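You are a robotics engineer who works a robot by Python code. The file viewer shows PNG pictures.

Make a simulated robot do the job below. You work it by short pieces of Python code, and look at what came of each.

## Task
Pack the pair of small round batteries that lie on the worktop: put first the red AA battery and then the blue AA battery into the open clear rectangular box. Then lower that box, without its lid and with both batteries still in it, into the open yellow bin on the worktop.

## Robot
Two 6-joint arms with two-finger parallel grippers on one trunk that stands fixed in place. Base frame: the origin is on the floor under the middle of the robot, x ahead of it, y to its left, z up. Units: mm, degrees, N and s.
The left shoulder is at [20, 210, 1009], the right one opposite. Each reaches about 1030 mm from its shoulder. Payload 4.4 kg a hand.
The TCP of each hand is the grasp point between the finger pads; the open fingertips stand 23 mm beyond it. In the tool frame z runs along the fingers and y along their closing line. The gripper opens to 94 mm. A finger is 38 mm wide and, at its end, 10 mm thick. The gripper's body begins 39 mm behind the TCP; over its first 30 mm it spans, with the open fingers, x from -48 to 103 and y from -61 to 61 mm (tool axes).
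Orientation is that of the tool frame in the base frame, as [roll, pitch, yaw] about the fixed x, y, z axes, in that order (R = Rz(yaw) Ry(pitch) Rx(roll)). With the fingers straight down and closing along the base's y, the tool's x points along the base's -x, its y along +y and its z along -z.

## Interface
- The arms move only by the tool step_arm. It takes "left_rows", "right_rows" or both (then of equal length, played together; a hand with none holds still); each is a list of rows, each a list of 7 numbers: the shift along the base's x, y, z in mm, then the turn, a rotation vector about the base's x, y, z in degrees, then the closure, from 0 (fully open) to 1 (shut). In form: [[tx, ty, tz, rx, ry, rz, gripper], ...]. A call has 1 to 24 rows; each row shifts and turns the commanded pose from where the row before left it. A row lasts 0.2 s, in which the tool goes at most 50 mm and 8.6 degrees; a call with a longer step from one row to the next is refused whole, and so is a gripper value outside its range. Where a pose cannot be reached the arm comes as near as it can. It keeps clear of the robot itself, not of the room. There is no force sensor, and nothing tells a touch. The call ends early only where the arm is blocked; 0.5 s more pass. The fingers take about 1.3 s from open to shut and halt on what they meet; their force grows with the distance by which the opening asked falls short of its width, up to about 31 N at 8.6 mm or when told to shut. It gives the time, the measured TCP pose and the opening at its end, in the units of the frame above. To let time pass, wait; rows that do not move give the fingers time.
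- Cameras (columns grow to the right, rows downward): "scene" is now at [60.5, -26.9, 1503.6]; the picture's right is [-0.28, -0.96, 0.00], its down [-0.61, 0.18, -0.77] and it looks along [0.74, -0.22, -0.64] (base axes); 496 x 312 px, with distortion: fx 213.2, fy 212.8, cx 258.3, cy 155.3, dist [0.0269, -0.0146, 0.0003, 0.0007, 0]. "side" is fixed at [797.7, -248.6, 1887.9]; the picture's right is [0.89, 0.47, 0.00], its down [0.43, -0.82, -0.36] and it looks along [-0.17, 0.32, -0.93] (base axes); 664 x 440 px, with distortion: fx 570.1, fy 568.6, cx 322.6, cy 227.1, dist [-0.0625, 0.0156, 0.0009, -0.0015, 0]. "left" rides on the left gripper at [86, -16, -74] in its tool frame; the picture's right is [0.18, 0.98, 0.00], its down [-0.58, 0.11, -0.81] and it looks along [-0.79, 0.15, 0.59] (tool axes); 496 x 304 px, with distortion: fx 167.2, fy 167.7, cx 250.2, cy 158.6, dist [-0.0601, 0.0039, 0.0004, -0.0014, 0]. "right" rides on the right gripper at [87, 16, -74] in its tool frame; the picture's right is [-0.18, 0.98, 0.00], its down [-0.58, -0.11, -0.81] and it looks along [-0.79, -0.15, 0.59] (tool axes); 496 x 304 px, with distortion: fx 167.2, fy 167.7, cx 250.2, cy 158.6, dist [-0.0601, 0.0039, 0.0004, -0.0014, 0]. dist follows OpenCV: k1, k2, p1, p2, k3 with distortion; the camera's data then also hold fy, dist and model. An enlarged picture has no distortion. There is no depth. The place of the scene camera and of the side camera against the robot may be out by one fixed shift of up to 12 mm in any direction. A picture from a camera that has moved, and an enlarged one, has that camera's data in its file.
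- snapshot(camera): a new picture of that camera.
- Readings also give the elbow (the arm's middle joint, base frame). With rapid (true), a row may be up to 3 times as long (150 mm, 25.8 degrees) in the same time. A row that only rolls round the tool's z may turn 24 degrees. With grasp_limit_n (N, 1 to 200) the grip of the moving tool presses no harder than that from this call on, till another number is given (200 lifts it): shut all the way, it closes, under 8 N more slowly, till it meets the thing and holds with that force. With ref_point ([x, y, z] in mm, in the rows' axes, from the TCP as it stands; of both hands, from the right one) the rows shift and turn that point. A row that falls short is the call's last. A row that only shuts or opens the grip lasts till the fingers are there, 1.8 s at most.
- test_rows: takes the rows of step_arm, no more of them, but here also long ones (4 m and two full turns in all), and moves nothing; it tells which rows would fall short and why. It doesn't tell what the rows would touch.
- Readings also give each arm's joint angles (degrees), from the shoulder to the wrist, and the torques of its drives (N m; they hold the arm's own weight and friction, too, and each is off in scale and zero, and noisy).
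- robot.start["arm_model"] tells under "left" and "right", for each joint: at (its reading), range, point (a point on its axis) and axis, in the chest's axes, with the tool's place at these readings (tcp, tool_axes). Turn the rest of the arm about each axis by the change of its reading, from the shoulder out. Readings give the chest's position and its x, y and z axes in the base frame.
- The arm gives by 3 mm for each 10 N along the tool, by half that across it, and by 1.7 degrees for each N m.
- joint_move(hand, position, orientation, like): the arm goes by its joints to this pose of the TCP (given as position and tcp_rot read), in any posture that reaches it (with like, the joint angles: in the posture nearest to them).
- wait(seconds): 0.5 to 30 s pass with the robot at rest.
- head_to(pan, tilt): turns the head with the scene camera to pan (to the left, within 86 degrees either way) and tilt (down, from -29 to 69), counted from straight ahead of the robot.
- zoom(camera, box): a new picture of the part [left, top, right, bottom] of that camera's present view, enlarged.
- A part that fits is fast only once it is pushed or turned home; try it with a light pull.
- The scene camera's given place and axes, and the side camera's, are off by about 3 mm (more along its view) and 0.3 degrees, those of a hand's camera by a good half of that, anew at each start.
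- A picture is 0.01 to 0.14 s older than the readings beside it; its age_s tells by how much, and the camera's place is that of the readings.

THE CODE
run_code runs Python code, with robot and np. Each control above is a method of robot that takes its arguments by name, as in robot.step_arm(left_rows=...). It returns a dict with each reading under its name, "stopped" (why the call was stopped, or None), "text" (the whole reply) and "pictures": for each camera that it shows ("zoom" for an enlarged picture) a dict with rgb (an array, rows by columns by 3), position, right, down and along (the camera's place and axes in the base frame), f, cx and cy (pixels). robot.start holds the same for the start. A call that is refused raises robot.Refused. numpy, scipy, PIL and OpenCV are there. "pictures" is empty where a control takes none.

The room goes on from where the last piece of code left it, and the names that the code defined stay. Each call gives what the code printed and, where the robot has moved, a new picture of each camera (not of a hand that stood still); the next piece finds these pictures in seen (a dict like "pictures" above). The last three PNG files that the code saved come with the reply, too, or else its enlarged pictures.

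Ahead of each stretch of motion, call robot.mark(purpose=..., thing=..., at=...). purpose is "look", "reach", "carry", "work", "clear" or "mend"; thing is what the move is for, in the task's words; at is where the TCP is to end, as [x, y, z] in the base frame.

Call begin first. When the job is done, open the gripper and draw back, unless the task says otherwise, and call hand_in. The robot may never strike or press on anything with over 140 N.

Request:
begin()

```text
The code runs in /workdir/runs/start0.
time_s: 0.0
left_position: [557.1, 189.7, 1341.9]
left_tcp_rot: [-179.9, 0.0, -179.9]
left_gripper_width: 93.9
left_joint angles: [-26.4, 19.4, 0.0, 73.3, -17.9, 96.1, 25.9]
left_joint torques: [-6.75, -16.21, 0.42, -9.16, -1.05, 0.53, 0.33]
left_elbow: [197.7, 276.6, 1441.7]
right_position: [474.1, -238.8, 1315.1]
right_tcp_rot: [-180.0, 0.0, 179.9]
right_gripper_width: 93.9
right_joint angles: [-25.1, 6.5, 0.0, 92.6, -18.1, 89.7, 26.6]
right_joint torques: [-4.64, -11.58, 0.12, -10.43, -1.31, 0.01, -0.09]
right_elbow: [104.9, -330.4, 1454.2]
chest position: [1.2, 0.6, 1008.5]
chest axes: [[1.0, 0.0, 0.0], [0.0, 1.0, 0.0], [0.0, 0.0, 1.0]]
head pan, tilt: [-16.6, 39.8]
at 0 s; pictures: scene, right, left, side
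```

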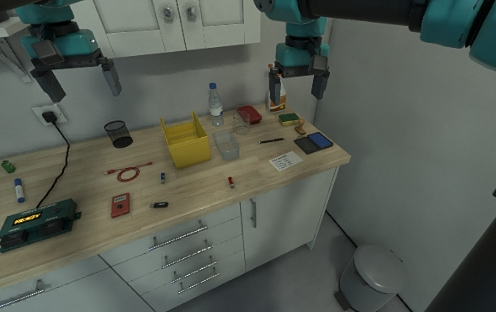

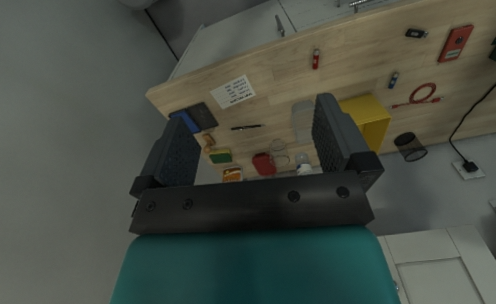

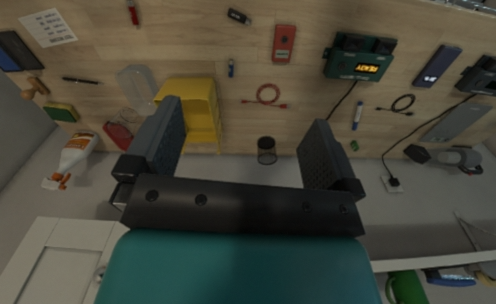

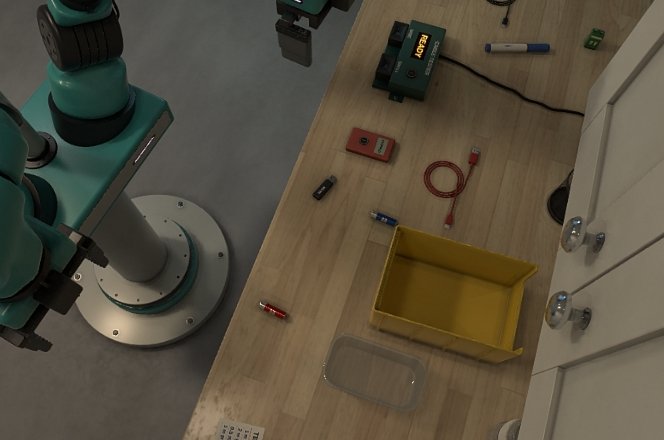

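```python
import json, cv2
from PIL import Image
print({k:(v if k not in('pictures','text') else '') for k,v in robot.start.items()})
for c,p in robot.start['pictures'].items():
    print(c,{k:v for k,v in p.items() if k!='rgb'})
z1=robot.zoom(camera='side',box=[300,190,560,430])
z2=robot.zoom(camera='scene',box=[140,90,280,200])
z3=robot.zoom(camera='side',box=[240,260,460,425])
for z in (z1,z2,z3): print({k:(v if k!='rgb' else v.shape) for k,v in z['pictures']['zoom'].items()})
```

```text
{'stopped': None, 'text': '', 'time_s': 0.0, 'left_position': [557.1, 189.7, 1341.9], 'left_tcp_rot': [-179.9, 0.0, -179.9], 'left_gripper_width': 93.9, 'left_joint angles': [-26.4, 19.4, 0.0, 73.3, -17.9, 96.1, 25.9], 'left_joint torques': [-6.75, -16.21, 0.42, -9.16, -1.05, 0.53, 0.33], 'left_elbow': [197.7, 276.6, 1441.7], 'right_position': [474.1, -238.8, 1315.1], 'right_tcp_rot': [-180.0, 0.0, 179.9], 'right_gripper_width': 93.9, 'right_joint angles': [-25.1, 6.5, 0.0, 92.6, -18.1, 89.7, 26.6], 'right_joint torques': [-4.64, -11.58, 0.12, -10.43, -1.31, 0.01, -0.09], 'right_elbow': [104.9, -330.4, 1454.2], 'chest position': [1.2, 0.6, 1008.5], 'chest axes': [[1.0, 0.0, 0.0], [0.0, 1.0, 0.0], [0.0, 0.0, 1.0]], 'head pan, tilt': [-16.6, 39.8], 'pictures': '', 'arm_model': {'left': {'at': [-26.42, 19.4, 0.0, 73.35, -17.95, 96.11, 25.87], 'range': [[-129.0, 129.0], [-84.0, 118.0], [0.0, 0.0], [2.0, 147.0], [-164.0, 164.0], [-115.0, 115.0], [-172.0, 172.0]], 'point': [[20.0, 148.4, -167.7], [20.0, 209.6, 0.0], [61.7, 235.5, 131.4], [193.7, 275.1, 431.1], [301.5, 236.9, 482.6], [557.6, 191.2, 509.6], [557.7, 191.1, 439.6]], 'axis': [[0.0, 0.3429, 0.9394], [0.4449, 0.8413, -0.3071], [0.0, 0.0, 0.0], [0.4449, 0.8413, -0.3071], [-0.8945, 0.4339, -0.1074], [0.4365, 0.8997, -0.0007], [-0.0006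, 0.0011, 1.0]], 'slides': [False, False, False, False, False, False, False], 'tcp': [557.7, 191.0, 332.6], 'tool_axes': [[-1.0, 0.0001, -0.0006], [0.0001, 1.0, -0.0011], [0.0006, -0.0011, -1.0]]}, 'right': {'at': [-25.12, 6.54, 0.0, 92.58, -18.08, 89.67, 26.6], 'range': [[-129.0, 129.0], [-84.0, 118.0], [0.0, 0.0], [2.0, 147.0], [-164.0, 164.0], [-115.0, 115.0], [-172.0, 172.0]], 'point': [[20.0, -148.4, -167.7], [20.0, -209.6, 0.0], [34.5, -251.0, 133.2], [105.1, -329.8, 445.7], [217.0, -288.0, 484.0], [473.8, -238.3, 482.7], [473.8, -238.3, 412.7]], 'axis': [[0.0, 0.3429, -0.9394], [-0.4245, 0.8506, 0.3105], [0.0, 0.0, 0.0], [-0.4245, 0.8506, 0.3105], [0.894, 0.448, -0.0053], [-0.4481, 0.894, 0.0001], [0.0004, 0.0003, -1.0]], 'slides': [False, False, False, False, False, False, False], 'tcp': [473.9, -238.2, 305.7], 'tool_axes': [[-1.0, -0.0003, -0.0004], [-0.0003, 1.0, 0.0003], [0.0004, 0.0003, -1.0]]}}}
scene {'position': array([  60.5,  -26.9, 1503.6]), 'right': array([-0.2849, -0.9586,  0.    ]), 'down': array([-0.6132,  0.1822, -0.7686]), 'along': array([ 0.7368, -0.219 , -0.6397]), 'f': 213.2, 'cx': 258.3, 'cy': 155.3, 'fy': 212.8, 'dist': array([ 0.0269, -0.0146,  0.0003,  0.0007,  0.    ]), 'model': 'radial', 'age_s': 0.029}
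right {'position': array([ 387.4, -220.5, 1389.3]), 'right': array([ 0.1844,  0.9829, -0.0013]), 'down': array([ 0.5805, -0.1079,  0.8071]), 'along': array([ 0.7931, -0.1496, -0.5905]), 'f': 167.2, 'cx': 250.2, 'cy': 158.6, 'fy': 167.7, 'dist': array([-0.0601,  0.0039,  0.0004, -0.0014,  0.    ]), 'model': 'radial', 'age_s': 0.046}
left {'position': array([ 471.4,  176.2, 1415.6]), 'right': array([-1.828e-01,  9.831e-01,  1.000e-04]), 'down': array([0.5809, 0.1079, 0.8068]), 'along': array([ 0.7932,  0.1475, -0.5909]), 'f': 167.2, 'cx': 250.2, 'cy': 158.6, 'fy': 167.7, 'dist': array([-0.0601,  0.0039,  0.0004, -0.0014,  0.    ]), 'model': 'radial', 'age_s': 0.048}
side {'position': array([ 797.7, -248.6, 1887.9]), 'right': array([0.885 , 0.4656, 0.    ]), 'down': array([ 0.4339, -0.8246, -0.363 ]), 'along': array([-0.169 ,  0.3213, -0.9318]), 'f': 570.1, 'cx': 322.6, 'cy': 227.1, 'fy': 568.6, 'dist': array([-0.0625,  0.0156,  0.0009, -0.0015,  0.    ]), 'model': 'radial', 'age_s': 0.032}
{'position': array([ 797.7, -248.6, 1887.9]), 'right': array([0.885 , 0.4656, 0.    ]), 'down': array([ 0.4339, -0.8246, -0.363 ]), 'along': array([-0.169 ,  0.3213, -0.9318]), 'f': 1025.3, 'cx': 134.5, 'cy': 67.9, 'age_s': 0.032, 'rgb': (441, 664, 3)}
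{'position': array([  60.5,  -26.9, 1503.6]), 'right': array([-0.2849, -0.9586,  0.    ]), 'down': array([-0.6132,  0.1822, -0.7686]), 'along': array([ 0.7368, -0.219 , -0.6397]), 'f': 604.3, 'cx': 383.9, 'cy': 184.9, 'age_s': 0.029, 'rgb': (312, 496, 3)}
{'position': array([ 797.7, -248.6, 1887.9]), 'right': array([0.885 , 0.4656, 0.    ]), 'down': array([ 0.4339, -0.8246, -0.363 ]), 'along': array([-0.169 ,  0.3213, -0.9318]), 'f': 1498.9, 'cx': 258.3, 'cy': -86.9, 'age_s': 0.032, 'rgb': (441, 664, 3)}
at 0 s; pictures: 002_zoom.png, 003_zoom.png, 004_zoom.png
```

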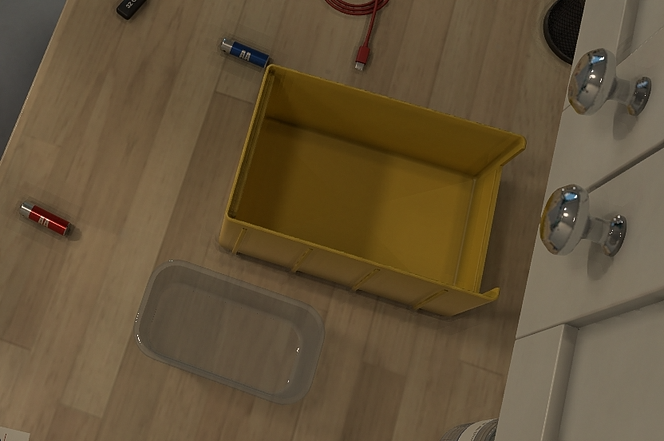

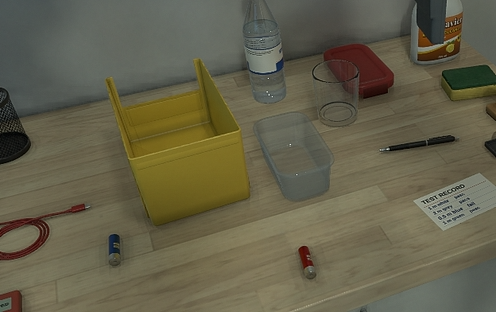

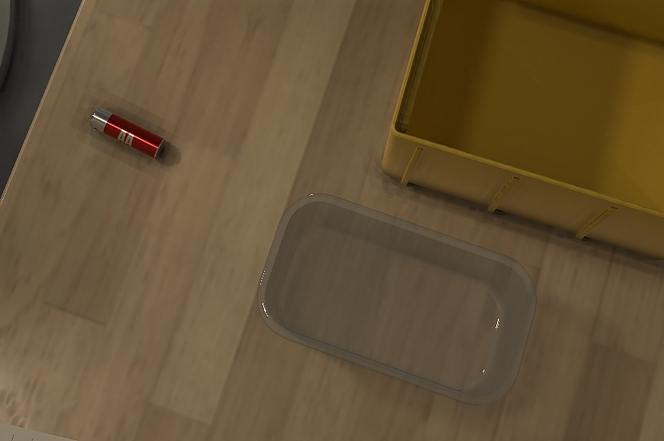

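```python
def ray(p,u,v):
    if 'dist' in p and p['dist'] is not None:
        K=np.array([[p['f'],0,p['cx']],[0,p.get('fy',p['f']),p['cy']],[0,0,1]])
        x,y=cv2.undistortPointsIter(np.array([[[u,v]]],float),K,np.array(p['dist'],float),None,None,(3,100,1e-9))[0,0]
    else:
        x,y=(u-p['cx'])/p['f'],(v-p['cy'])/p.get('fy',p['f'])
    d=x*np.array(p['right'])+y*np.array(p['down'])+np.array(p['along'])
    return np.array(p['position'],float),d/np.linalg.norm(d)
def onz(p,u,v,z):
    o,d=ray(p,u,v); return o+d*(z-o[2])/d[2]
def tri(*obs):
    A=np.zeros((3,3));b=np.zeros(3);rs=[]
    for p,u,v in obs:
        o,d=ray(p,u,v);M=np.eye(3)-np.outer(d,d);A+=M;b+=M@o;rs.append((o,M))
    X=np.linalg.solve(A,b)
    return X.round(1),[round(float(np.linalg.norm(M@(X-o))),1) for o,M in rs]
def proj(p,X):
    X=np.atleast_2d(np.array(X,float))-np.array(p['position'])
    x=X@p['right']/(X@p['along']);y=X@p['down']/(X@p['along'])
    if 'dist' in p and p['dist'] is not None:
        k1,k2,p1,p2,k3=p['dist'];r2=x*x+y*y;s=1+k1*r2+k2*r2*r2
        x,y=x*s+2*p1*x*y+p2*(r2+2*x*x),y*s+p1*(r2+2*y*y)+2*p2*x*y
    return np.stack([x*p['f']+p['cx'],y*p.get('fy',p['f'])+p['cy']],1)
def Z(cam,box): return robot.zoom(camera=cam,box=box)['pictures']['zoom']
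def save(p,name,s=2,gain=1.0,pts=None,lines=None):
    im=np.clip(p['rgb'].astype(float)*gain,0,255).astype(np.uint8)
    im=cv2.resize(im,None,fx=s,fy=s,interpolation=cv2.INTER_CUBIC)
    im=np.ascontiguousarray(im)
    if pts is not None:
        for q in proj(p,pts):
            cv2.circle(im,(int(round((q[0]+.5)*s-.5)),int(round((q[1]+.5)*s-.5))),2,(0,255,0),-1)
    if lines is not None:
        for L in lines:
            q=(proj(p,L)+.5)*s-.5
            cv2.polylines(im,[(q*16).round().astype(np.int32)],False,(0,255,0),1,cv2.LINE_AA,4)
    Image.fromarray(im).save(name)
S1=z1['pictures']['zoom'];C1=z2['pictures']['zoom'];S2=z3['pictures']['zoom']
C2=Z('scene',[150,105,250,195])
C3=Z('scene',[200,118,260,168])
save(C2,'a.png',2,1.3);save(C3,'b.png',2,1.3);save(S1,'c.png',2,1.5)
```

```text
at 0 s; pictures: a.png, b.png, c.png
```

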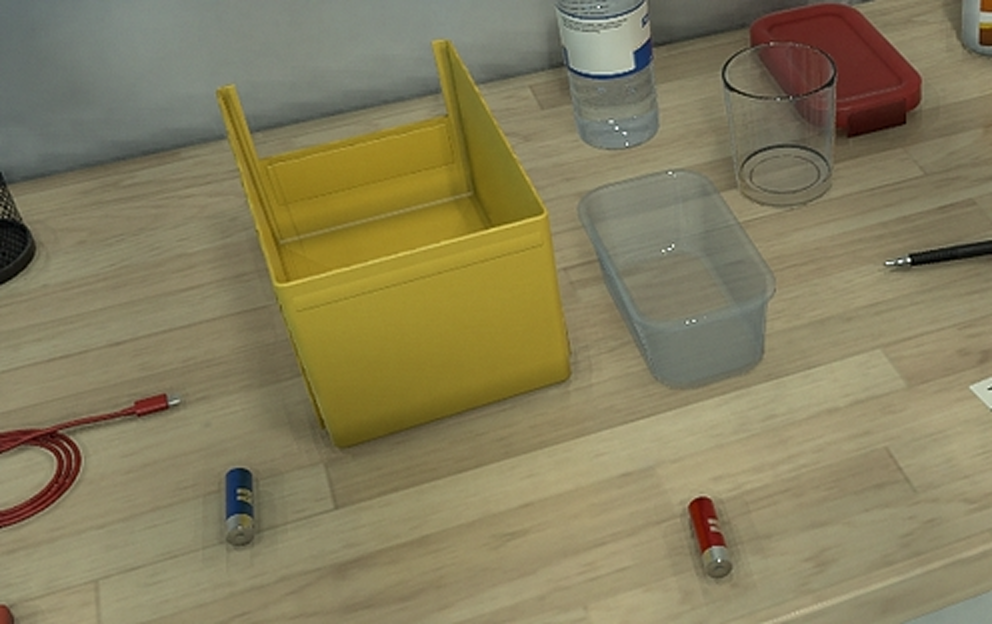

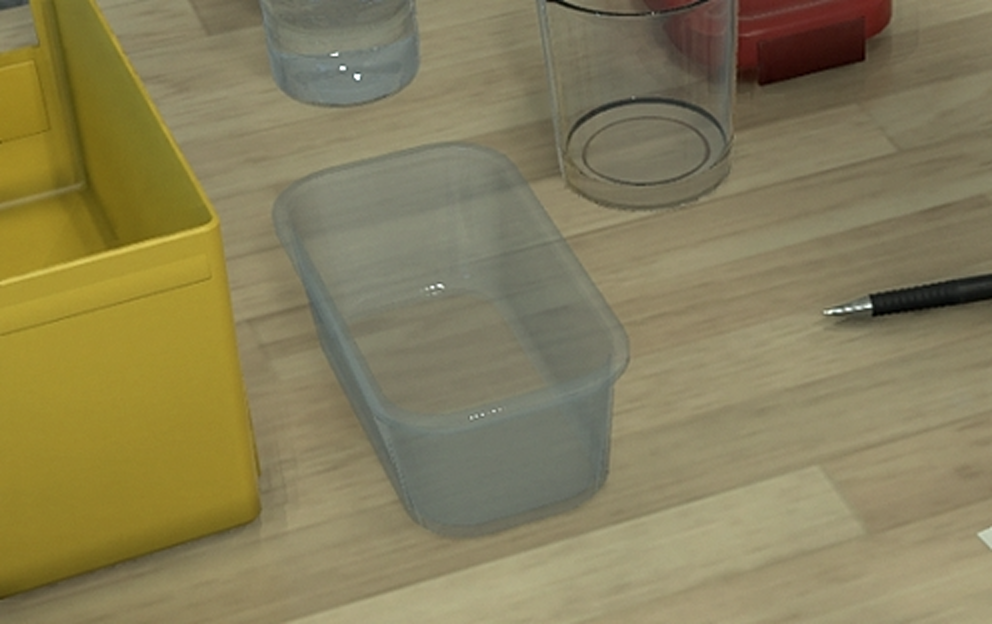

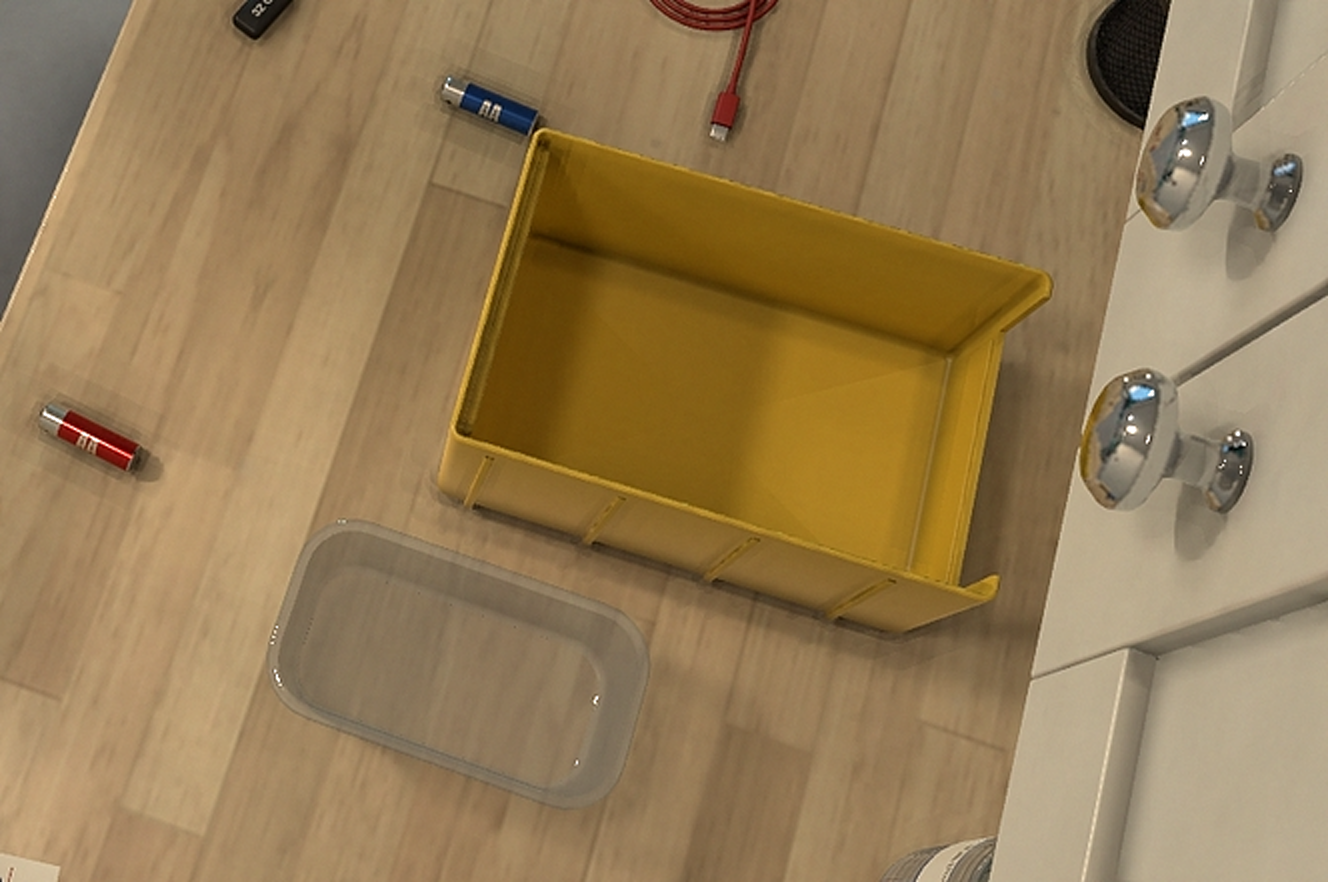

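```python
def o(p,u,v,s=2): return (p,(u+.5)/s-.5,(v+.5)/s-.5)
print('red',tri(o(C2,710,535),o(S1,91,438)))
print('blue',tri(o(C2,239,505),o(S1,490,106)))
print('bin near-left top',tri(o(C2,277,287),o(S1,541,130)))
print('bin near-right top',tri(o(C2,546,214),o(S1,455,434)))
print('bin far-left top',tri(o(C2,222,89),o(S1,1050,274)))
print('bin far-right top',tri(o(C2,444,41),o(S1,992,598)))
print('bin near-right bottom',tri(o(C2,569,378),o(S1,440,488)))
print('usb plug',tri(o(C2,178,401),o(S1,718,139)))
print('floor far right',tri(o(C2,472,193),o(S1,908,585)))
L1=Z('left',[110,0,260,130]);R1=Z('right',[280,30,420,150])
save(L1,'a.png',2,1.4);save(R1,'b.png',2,1.4)
```

```text
red (array([617.8, -88.5, 912.5]), [2.3, 2.3])
blue (array([713.4, 157.5, 913.3]), [2.4, 2.4])
bin near-left top (array([ 748.7,  109.2, 1028.9]), [1.9, 1.9])
bin near-right top (array([ 775.4,  -34.5, 1030. ]), [1.7, 1.7])
bin far-left top (array([ 974.3,  149. , 1030.9]), [0.4, 0.4])
bin far-right top (array([1002.1,    8.1, 1028.8]), [2.5, 2.5])
bin near-right bottom (array([777.4, -30.7, 907. ]), [2.2, 2.2])
usb plug (array([824.3, 198.9, 905.9]), [2.7, 2.7])
floor far right (array([989.6,  19.1, 918.8]), [6.1, 6.1])
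at 0 s; pictures: a.png, b.png
```

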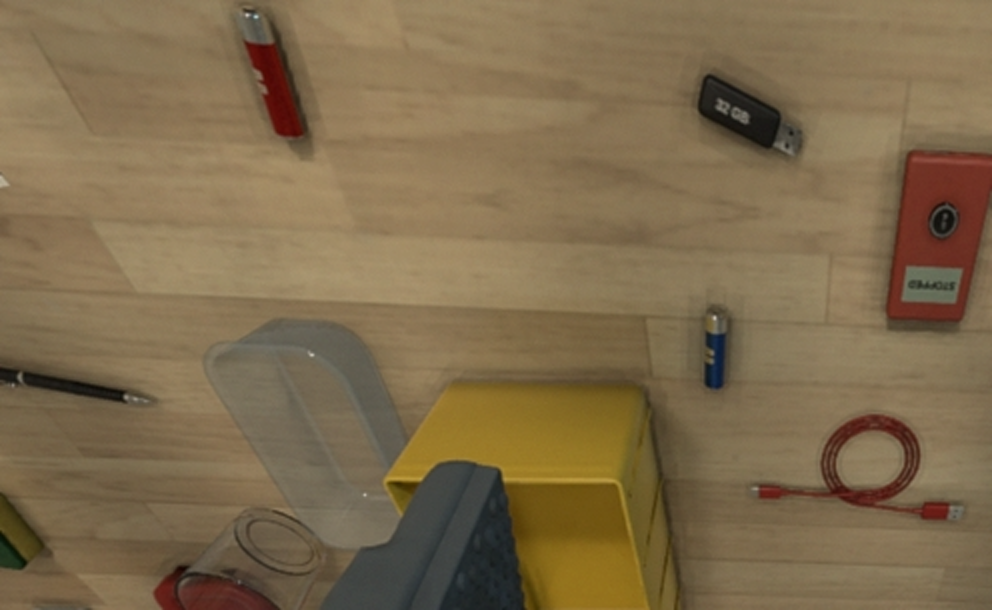

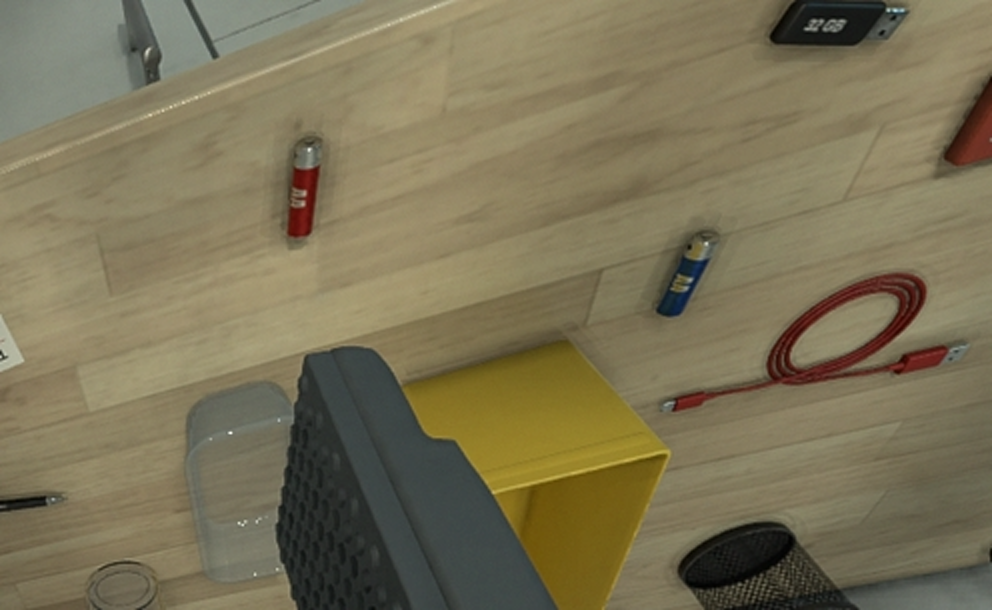

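```python
feat={'red':dict(C=o(C2,710,535),S=o(S1,91,438),L=o(L1,272,75),R=o(R1,304,189)),
'blue':dict(C=o(C2,239,505),S=o(S1,490,106),L=o(L1,715,349),R=o(R1,687,275)),
'binNL':dict(C=o(C2,277,287),S=o(S1,541,130),L=o(L1,622,480),R=o(R1,669,452)),
'plug':dict(C=o(C2,178,401),S=o(S1,718,139),L=o(L1,752,491),R=o(R1,661,407)),
'binNR':dict(C=o(C2,546,214),S=o(S1,455,434),L=o(L1,386,481)),
'pen':dict(C=o(C2,885,265),L=o(L1,154,401),R=o(R1,66,498)),
}
for k,f in feat.items():
    print(k,'all',tri(*f.values()), 'LR',tri(f['L'],f['R']) if 'R' in f else None)
from scipy.optimize import least_squares
from scipy.spatial.transform import Rotation as Rot
def adj(p,t,r):
    q=dict(p);R=Rot.from_rotvec(np.radians(r)).as_matrix()
    q['position']=np.array(p['position'])+t
    for k in('right','down','along'): q[k]=R@np.array(p[k])
    return q
def bundle(feat,cams,sig):
    names=list(feat)
    X0=np.array([tri(*feat[k].values())[0] for k in names])
    def res(x):
        X=x[:3*len(names)].reshape(-1,3);P=x[3*len(names):].reshape(-1,6);r=[]
        for k,Xi in zip(names,X):
            for c,(p,u,v) in feat[k].items():
                i=cams.index(c);q=adj(p,P[i,:3],P[i,3:]);oo,d=ray(q,u,v)
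                r+=list(np.cross(d,Xi-oo)/0.8)
        for i,c in enumerate(cams): r+=list(P[i,:3]/sig[c][0])+list(P[i,3:]/sig[c][1])
        return r
    s=least_squares(res,np.r_[X0.ravel(),np.zeros(6*len(cams))])
    return dict(zip(names,s.x[:3*len(names)].reshape(-1,3))),dict(zip(cams,s.x[3*len(names):].reshape(-1,6))),s.cost
X,P,c=bundle(feat,['C','S','L','R'],dict(C=(6,.3),S=(6,.3),L=(1.7,.25),R=(1.7,.25)))
np.set_printoptions(precision=2,suppress=True)
print(X,P,c)
```

```text
red all (array([615.2, -85.7, 911.8]), [2.9, 5.2, 2.1, 4.8]) LR (array([612.2, -82.3, 914.6]), [0.6, 0.6])
blue all (array([711.9, 160.7, 913.2]), [2.1, 5.5, 2.5, 4.4]) LR (array([709.8, 163.5, 915.1]), [1.1, 1.1])
binNL all (array([ 747.8,  112.6, 1029.3]), [1.9, 5.2, 2.8, 4.3]) LR (array([ 745.8,  115.8, 1031.5]), [0.0, 0.0])
plug all (array([824. , 201.7, 906.5]), [0.8, 5.5, 2.9, 3.5]) LR (array([823.3, 204.4, 907.9]), [1.3, 1.3])
binNR all (array([ 776. ,  -33.7, 1028.8]), [1.4, 2.4, 1.4]) LR None
pen all (array([ 826. , -245.5,  913.2]), [0.8, 0.4, 0.6]) LR (array([ 826.2, -245.5,  912.4]), [0.2, 0.2])
{'red': array([611.69, -82.64, 917.88]), 'blue': array([708.29, 162.4 , 918.24]), 'binNL': array([ 744.17,  114.64, 1033.42]), 'plug': array([819.98, 203.23, 911.33]), 'binNR': array([ 770.3 ,  -29.51, 1034.85]), 'pen': array([ 824.31, -243.91,  915.73])} {'C': array([-5.05,  5.41,  2.28, -0.08, -0.09, -0.13]), 'S': array([-2.86,  3.81,  3.72,  0.21,  0.18, -0.18]), 'L': array([-0.06, -0.78,  0.09, -0.11,  0.12,  0.13]), 'R': array([ 0.7 ,  0.04, -0.57,  0.07, -0.09,  0.08])} 6.373446382208422
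at 0 s; pictures: none, as the robot has not moved
```

```python
def A(p,c): return adj(p,P[c][:3],P[c][3:])
def rrect(cx,cy,yaw,L,W,r,z,n=12):
    pts=[]
    for sx,sy,a0 in((1,1,0),(-1,1,90),(-1,-1,180),(1,-1,270)):
        for a in np.radians(np.linspace(a0,a0+90,n)):
            pts.append([sx*(L/2-r)+r*np.cos(a),sy*(W/2-r)+r*np.sin(a)])
    pts=np.array(pts+[pts[0]]);t=np.radians(yaw)
    R=np.array([[np.cos(t),-np.sin(t)],[np.sin(t),np.cos(t)]])
    return np.c_[pts@R.T+[cx,cy],np.full(len(pts),z)]
def sd(pt,cx,cy,yaw,L,W,r):
    t=np.radians(yaw);d=np.array(pt[:2])-[cx,cy]
    q=np.abs([d[0]*np.cos(t)+d[1]*np.sin(t),-d[0]*np.sin(t)+d[1]*np.cos(t)])-[L/2-r,W/2-r]
    return np.linalg.norm(np.maximum(q,0))+min(max(q),0)-r
rimS=[(345,519),(310,538),(290,585),(270,650),(275,685),(300,714),(420,760),(540,802),(580,807),(612,789),(635,730),(650,665),(640,625),(610,602),(480,558)]
rimC=[(273,215),(290,185),(360,160),(440,143),(480,147),(510,165),(570,250),(627,335),(627,362),(600,385),(520,413),(440,428),(400,424),(372,405),(320,310)]
obs=[o(A(S1,'S'),*q) for q in rimS]+[o(A(C3,'C'),*q) for q in rimC]
s=least_squares(lambda x:[sd(onz(p,u,v,x[6]),*x[:6]) for p,u,v in obs],[790,-110,10,150,90,25,970])
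box=s.x;print(box,np.abs(s.fun).max())
save(A(S1,'S'),'a.png',2,1.5,lines=[rrect(*box)]);save(A(C3,'C'),'b.png',2,1.3,lines=[rrect(*box)]);save(A(L1,'L'),'c.png',2,1.3,lines=[rrect(*box)])
Sa=A(S1,'S');Ca=A(C2,'C')
for n,a,b in[('FL',(222,89),(1050,274)),('FR',(444,41),(992,598)),('NL',(277,287),(541,130)),('NR',(546,214),(455,434)),('NRb',(569,378),(440,488)),('lipL',(262,160),(1002,335)),('lipR',(448,117),(958,585))]:
    print(n,tri(o(Ca,*a),o(Sa,*b)))
for n,q in [('floorFL',(948,353)),('floorFR',(908,570)),('floorNL',(530,235))]: print(n,onz(*o(Sa,*q),913))
for n,q in [('red+',(44,416)),('red-',(139,460)),('blue+',(444,88)),('blue-',(536,124))]: print(n,onz(*o(Sa,*q),917.5))
```

```text
[ 813.71 -102.97    8.67  163.36   90.37   27.53  969.33] 1.5186007873101595
FL (array([ 969.7,  153.2, 1035.6]), [1.5, 1.5])
FR (array([ 996.7,   12.2, 1033.7]), [0.8, 0.8])
NL (array([ 744.1,  114.2, 1033.4]), [0.2, 0.2])
NR (array([ 770.2,  -29.5, 1034.7]), [0.2, 0.2])
NRb (array([771.7, -25.7, 912.5]), [0.0, 0.0])
lipL (array([971.8, 142.6, 979.2]), [0.4, 0.4])
lipR (array([993.6,  23.4, 979.7]), [2.5, 2.5])
floorFL [964.29 150.16 913.  ]
floorFR [985.17  41.47 913.  ]
floorNL [756.01 110.64 913.  ]
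red+ [586.38 -83.98 917.5 ]
red- [637.65 -81.57 917.5 ]
blue+ [683.18 161.1  917.5 ]
blue- [733.64 164.86 917.5 ]
at 0 s; pictures: a.png, b.png, c.png
```

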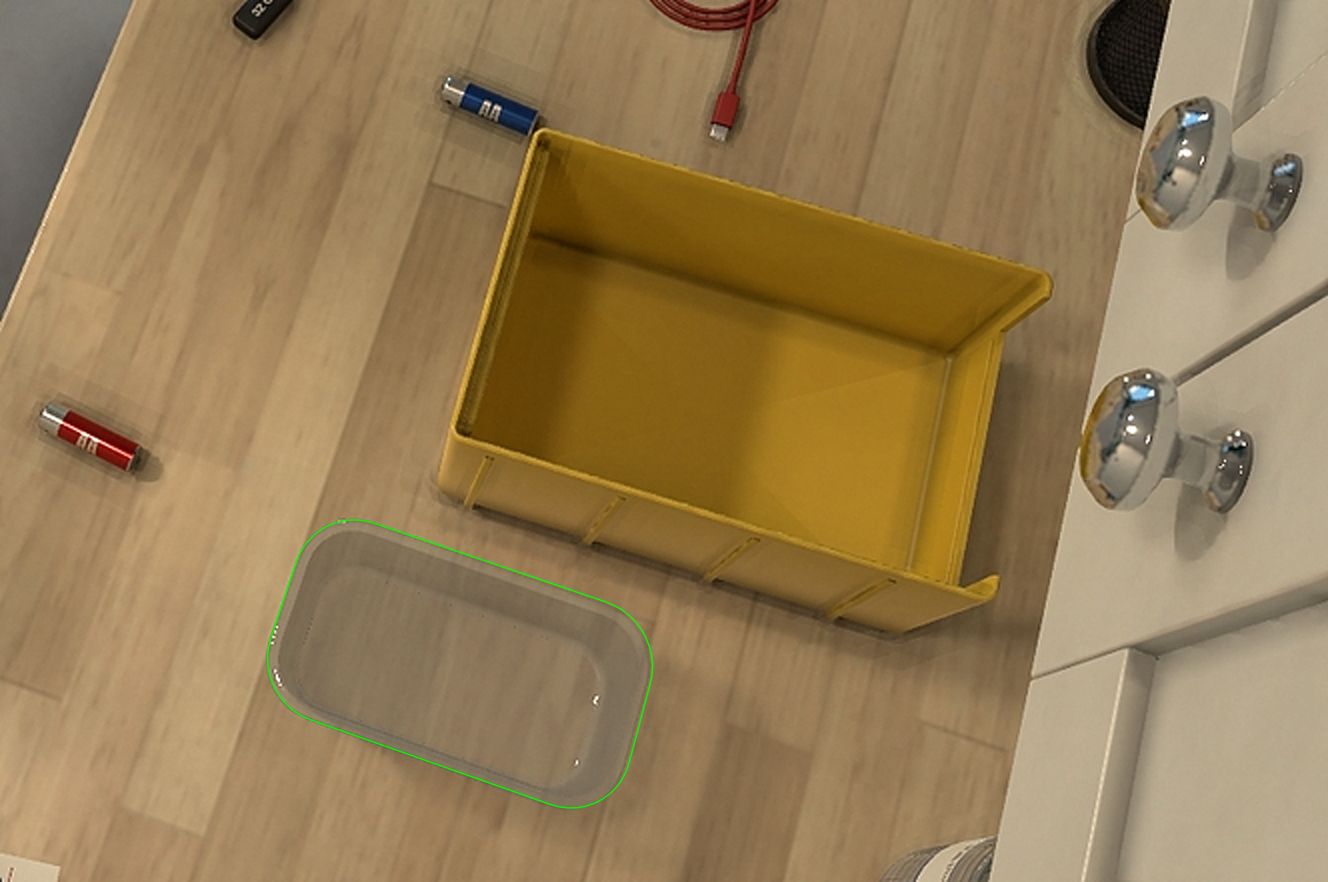

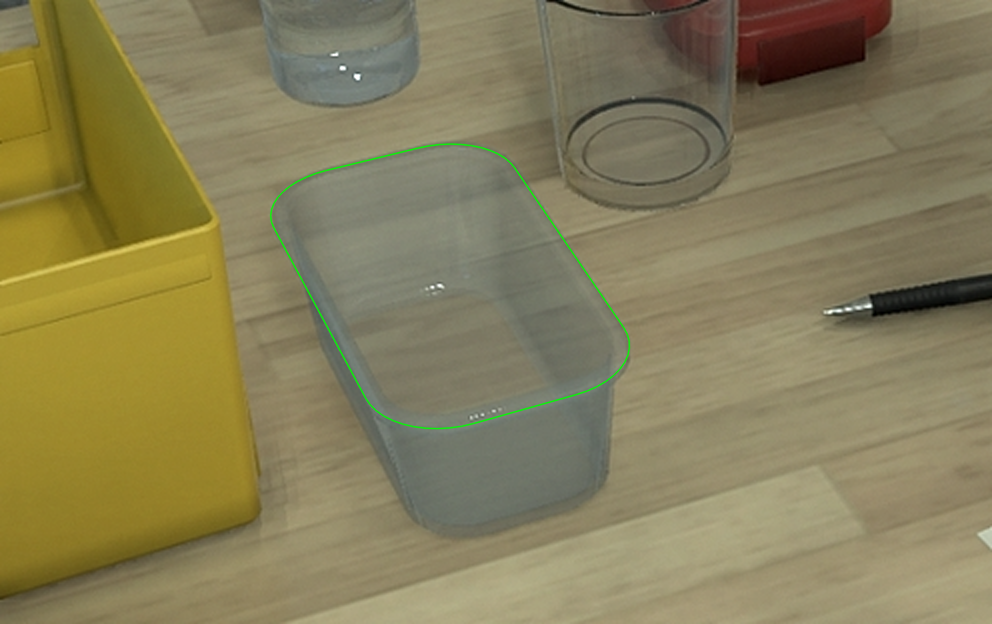

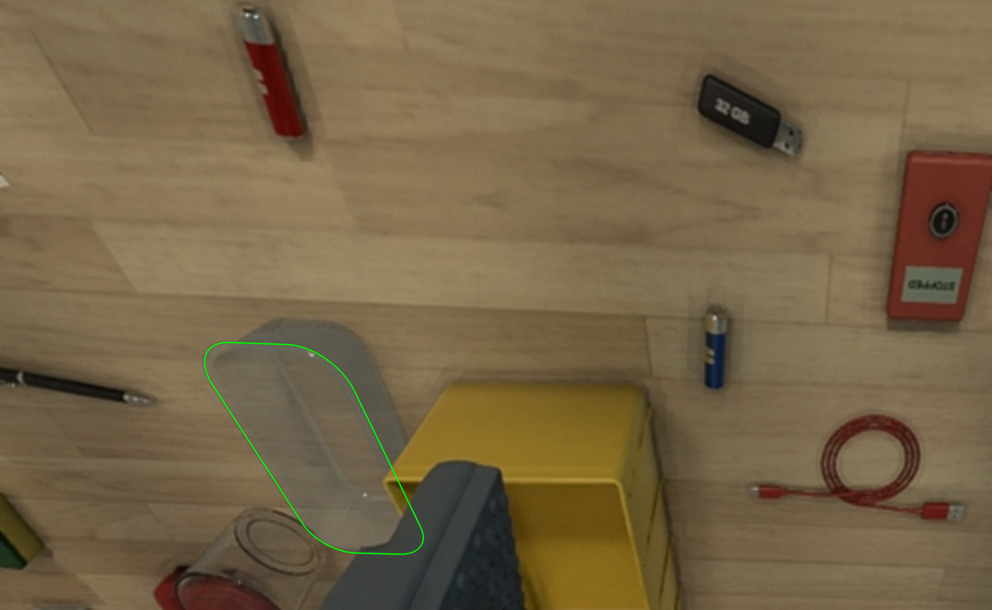

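```python
G1=Z('scene',[0,0,160,110]);G2=Z('scene',[230,0,370,110]);G3=Z('side',[0,200,200,370])
save(G1,'a.png',2,1.6);save(G2,'b.png',2,1.6);save(G3,'c.png',2,1.8)
```

```text
at 0 s; pictures: a.png, b.png, c.png
```

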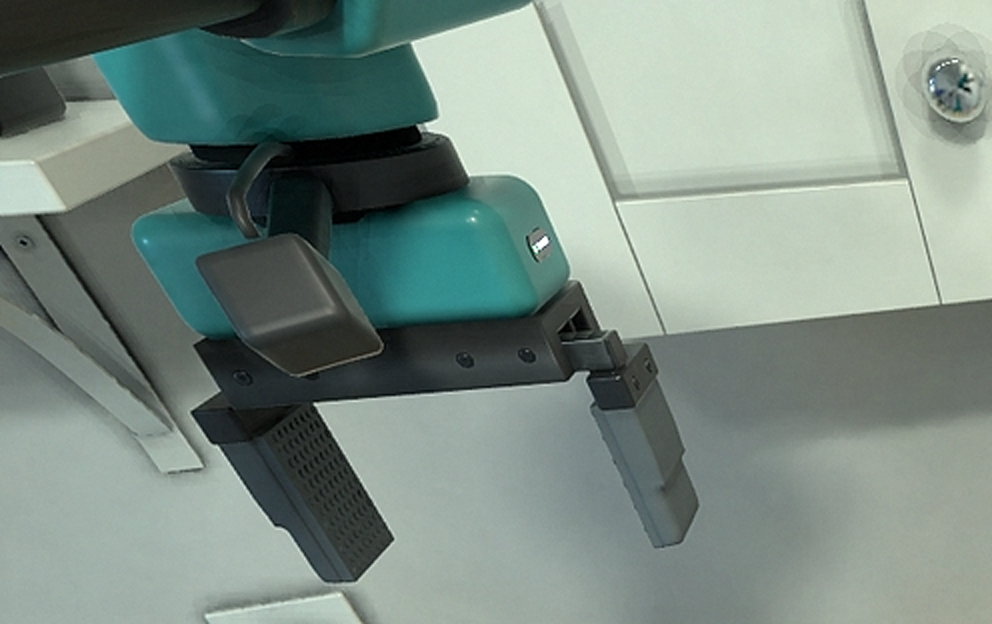

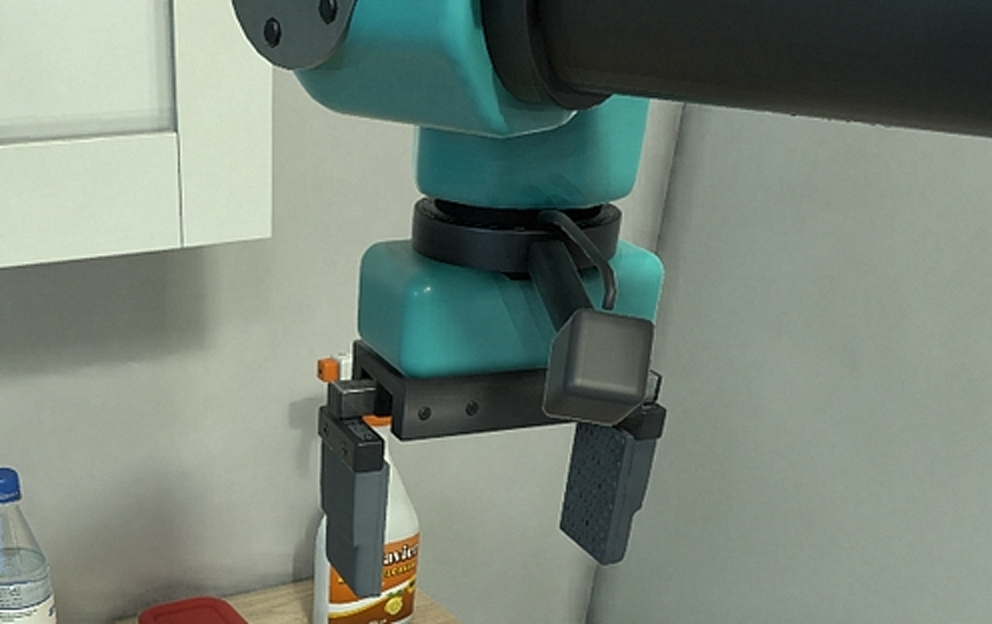

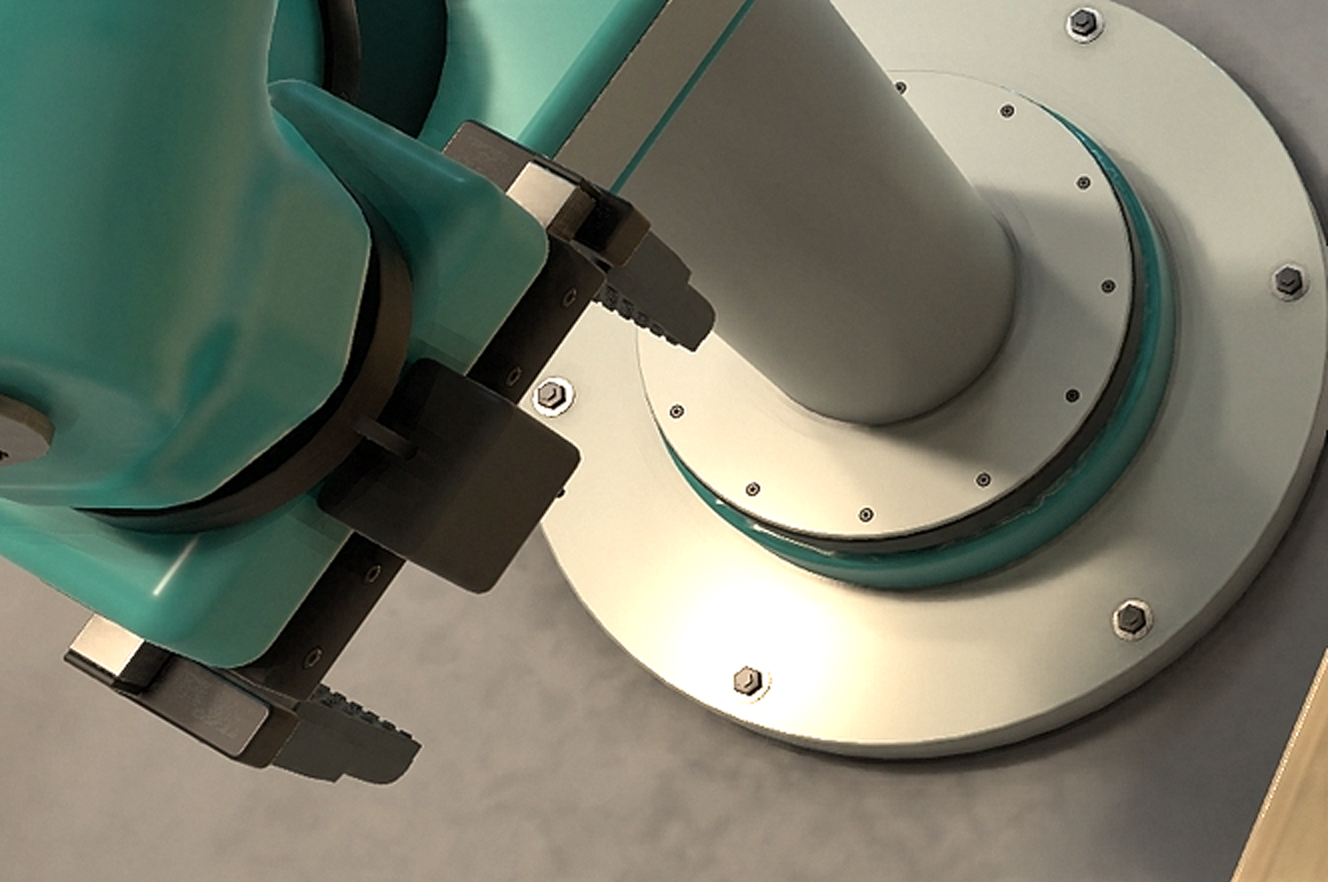

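```python
def RPY(r): return Rot.from_euler('xyz',r,degrees=True).as_matrix()
def boxl(x0,x1,y0,y1,z0,z1):
    L=[]
    for z in(z0,z1): L.append([[x0,y0,z],[x1,y0,z],[x1,y1,z],[x0,y1,z],[x0,y0,z]])
    for x in(x0,x1):
        for y in(y0,y1): L.append([[x,y,z0],[x,y,z1]])
    return [np.array(l,float) for l in L]
def tool(L,pos,rot): return [l@RPY(rot).T+pos for l in L]
st=robot.start
M=boxl(-30,30,-55,55,-90,-55)+boxl(-19,19,47,57,-30,23)+boxl(-19,19,-57,-47,-30,23)+boxl(-48,-30,-20,20,-90,-55)
save(A(G1,'C'),'a.png',2,1.6,lines=tool(M,st['left_position'],st['left_tcp_rot']))
save(A(G2,'C'),'b.png',2,1.6,lines=tool(M,st['right_position'],st['right_tcp_rot']))
save(A(G3,'S'),'c.png',2,1.8,lines=tool(M,st['right_position'],st['right_tcp_rot']))
ss=A(st['pictures']['side'],'S');cs=A(st['pictures']['scene'],'C')
print('knobs',tri((ss,572,234),(cs,168,13)),tri((ss,558,310),(cs,191,12)))
for q in [(591,97),(533,370),(520,435)]:
    print([onz(ss,*q,z).round() for z in (1350,1400,1450)])
for q in [(260,43),(185,51),(115,58)]:
    print([onz(cs,*q,z).round() for z in (1350,1400,1450)])
```

```text
knobs (array([ 909.9,   18.7, 1418.7]), [0.2, 0.2]) (array([ 921.7,  -52.8, 1418. ]), [0.9, 0.9])
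[array([ 894.,  229., 1350.]), array([ 885.,  186., 1400.]), array([ 875.,  142., 1450.])]
[array([ 938.,  -92., 1350.]), array([ 925., -106., 1400.]), array([ 911., -120., 1450.])]
[array([ 948., -152., 1350.]), array([ 934., -161., 1400.]), array([ 919., -169., 1450.])]
[array([ 758., -238., 1350.]), array([ 533., -168., 1400.]), array([ 307.,  -99., 1450.])]
[array([ 725.,  -12., 1350.]), array([ 510.,  -15., 1400.]), array([ 296.,  -18., 1450.])]
[array([ 703.,  158., 1350.]), array([ 495.,  100., 1400.]), array([ 288.,   43., 1450.])]
at 0 s; pictures: a.png, b.png, c.png
```

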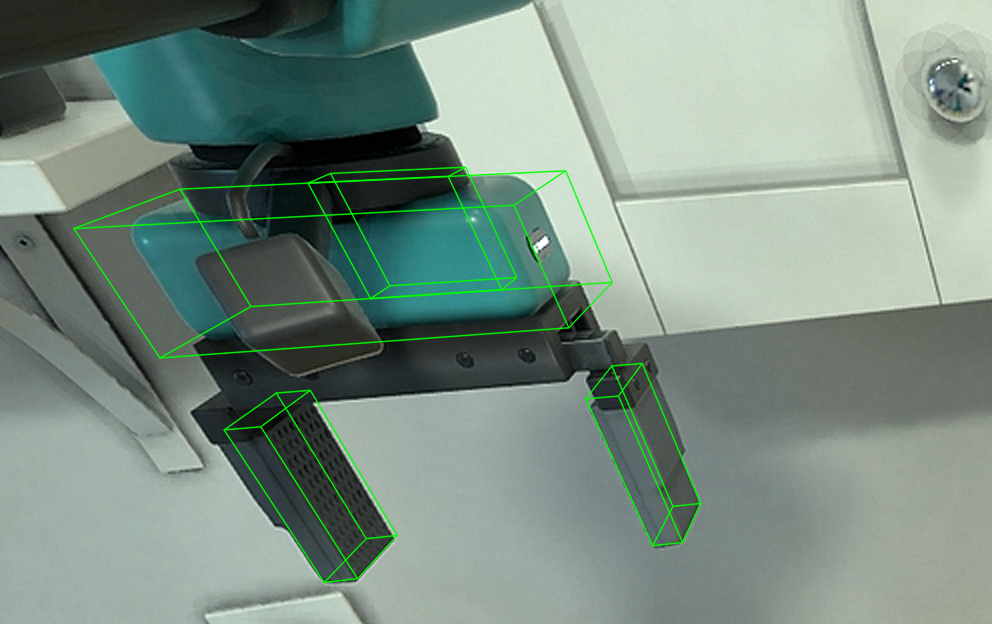

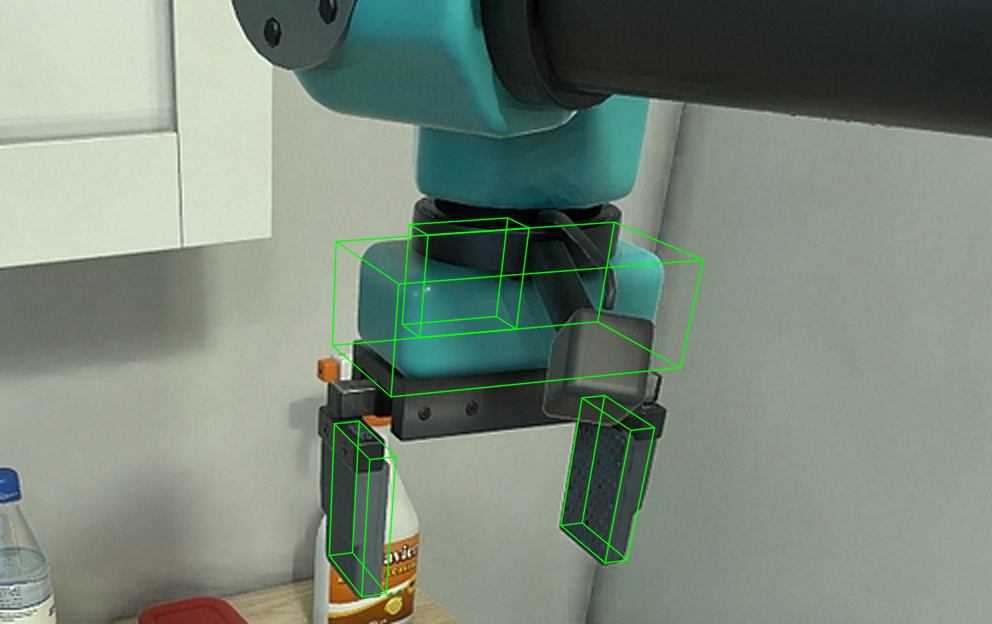

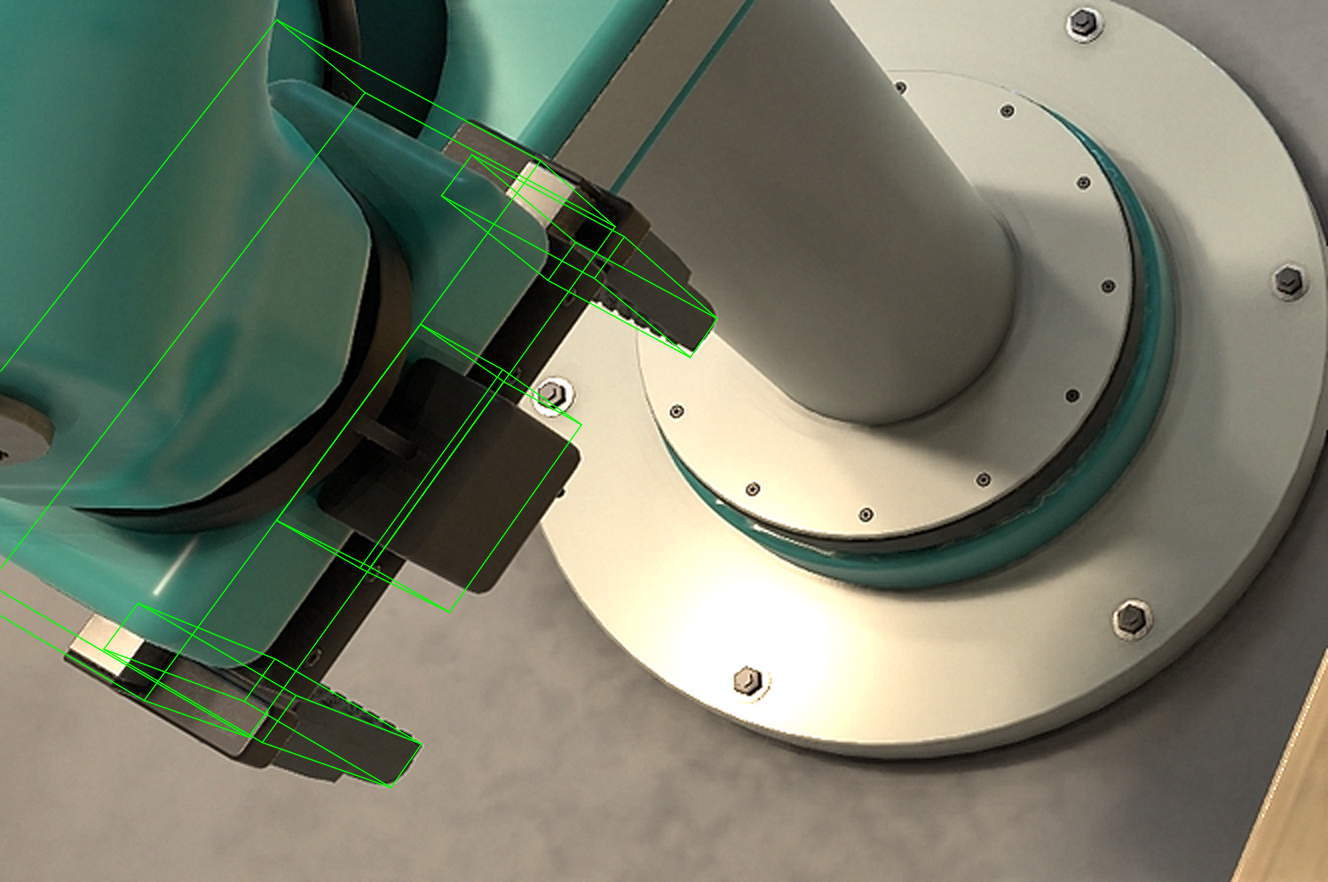

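```python
AM=st['arm_model'];CH=np.array(st['chest position'])
def fk(h,q):
    m=AM[h];R=np.eye(3);t=np.zeros(3);pts=[]
    for i in range(7):
        pts.append(R@np.array(m['point'][i])+t)
        a=np.array(m['axis'][i])
        if np.linalg.norm(a)<.5: continue
        Ri=Rot.from_rotvec(a/np.linalg.norm(a)*np.radians(q[i]-m['at'][i])).as_matrix();p=np.array(m['point'][i])
        t=t+R@(p-Ri@p);R=R@Ri
    return R@np.array(m['tcp'])+t+[0,0,1009],R@np.array(m['tool_axes']).T,np.array(pts)+[0,0,1009]
def ik(h,pos,R,q0):
    def f(x):
        q=np.insert(x,2,0);p,Rr,_=fk(h,q)
        return np.r_[p-pos,np.degrees(Rot.from_matrix(R@Rr.T).as_rotvec())*3]
    s=least_squares(f,np.delete(np.array(q0,float),2))
    return np.insert(s.x,2,0),np.linalg.norm(s.fun)
def ori(yaw,tilt=0,flip=False):
    # fingers down, leaning forward by tilt, long axis at yaw
    R0=RPY([180,0,0 if flip else 180])
    return Rot.from_euler('z',yaw,degrees=True).as_matrix()@Rot.from_euler('y',-tilt,degrees=True).as_matrix()@R0
def inbox(s,t=0,z=0):
    a=np.radians(box[2]);return np.array([box[0]+s*np.cos(a)-t*np.sin(a),box[1]+s*np.sin(a)+t*np.cos(a),z])
q=AM['right']['at']
for n,p,R in[('hover',[612,-83,1010],ori(2.7)),('red',[612,-83,935],ori(2.7)),('over',inbox(20,0,1005),ori(8.7)),('in',inbox(20,0,938),ori(8.7))]:
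    q,e=ik('right',np.array(p),R,q);print(n,q,round(e,2),fk('right',q)[2][3])
q=list(AM['left']['at']);q[6]-=176
for n,p,R in[('hover',[690,163,1020],ori(4,0,1)),('blue',[703,163,935],ori(4,0,1)),('over',inbox(-38,0,1005),ori(8.7,0,1)),('in',inbox(-38,0,938),ori(8.7,0,1)),('grip',inbox(-5,0,965),ori(8.7,25,1)),('up',inbox(-5,0,1105),ori(8.7,25,1)),('overbin',[858,60,1105],ori(10,25,1)),('inbin',[858,60,968],ori(10,25,1))]:
    q,e=ik('left',np.array(p),R,q);print(n,q,round(e,2),fk('left',q)[2][3])
print('glass base',onz(*o(Ca,785,178),912),'bottle',onz(*o(Ca,617,128),912))
```

```text
hover [-22.93  36.89   0.   100.41 -23.25  53.14  35.99] 0.0 [ 308.72 -214.65 1379.07]
red [-20.49  41.81   0.   104.59 -27.39  44.27  39.34] 0.0 [ 340.64 -207.19 1351.82]
over [-15.89  68.84   0.    31.87 -19.32  85.27   9.81] 0.0 [ 453.65 -138.37 1173.97]
in [-14.33  69.37   0.    40.45 -20.    76.18  11.48] 0.0 [ 458.01 -147.79 1166.07]
hover [ -14.7    40.94    0.     85.57  -22.35   60.74 -149.03] 0.0 [ 346.28  241.1  1344.95]
blue [ -11.95   47.01    0.     87.3   -24.93   52.75 -147.59] 0.0 [ 381.96  236.67 1306.6 ]
over [ -29.98   73.73    0.     31.63  -17.34   85.21 -138.25] 0.0 [ 418.74   24.94 1173.96]
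in [ -28.58   74.32    0.     40.21  -18.08   76.08 -136.7 ] 0.0 [ 425.06   32.15 1166.3 ]
grip [ -29.42   65.96    0.     61.73  -44.09   49.4  -117.66] 0.0 [ 406.49   57.34 1227.52]
up [ -32.8    63.43    0.     45.68  -36.22   65.59 -129.13] 0.0 [ 386.92   46.62 1252.14]
overbin [ -21.63   58.65    0.     47.26  -34.86   62.36 -139.47] 0.0 [ 411.01  135.42 1257.83]
inbin [ -18.     61.24    0.     62.65  -42.71   46.23 -128.82] 0.0 [ 428.61  149.76 1232.09]
glass base [ 953.05 -204.93  912.  ] bottle [1058.34  -97.19  912.  ]
at 0 s; pictures: none, as the robot has not moved
```

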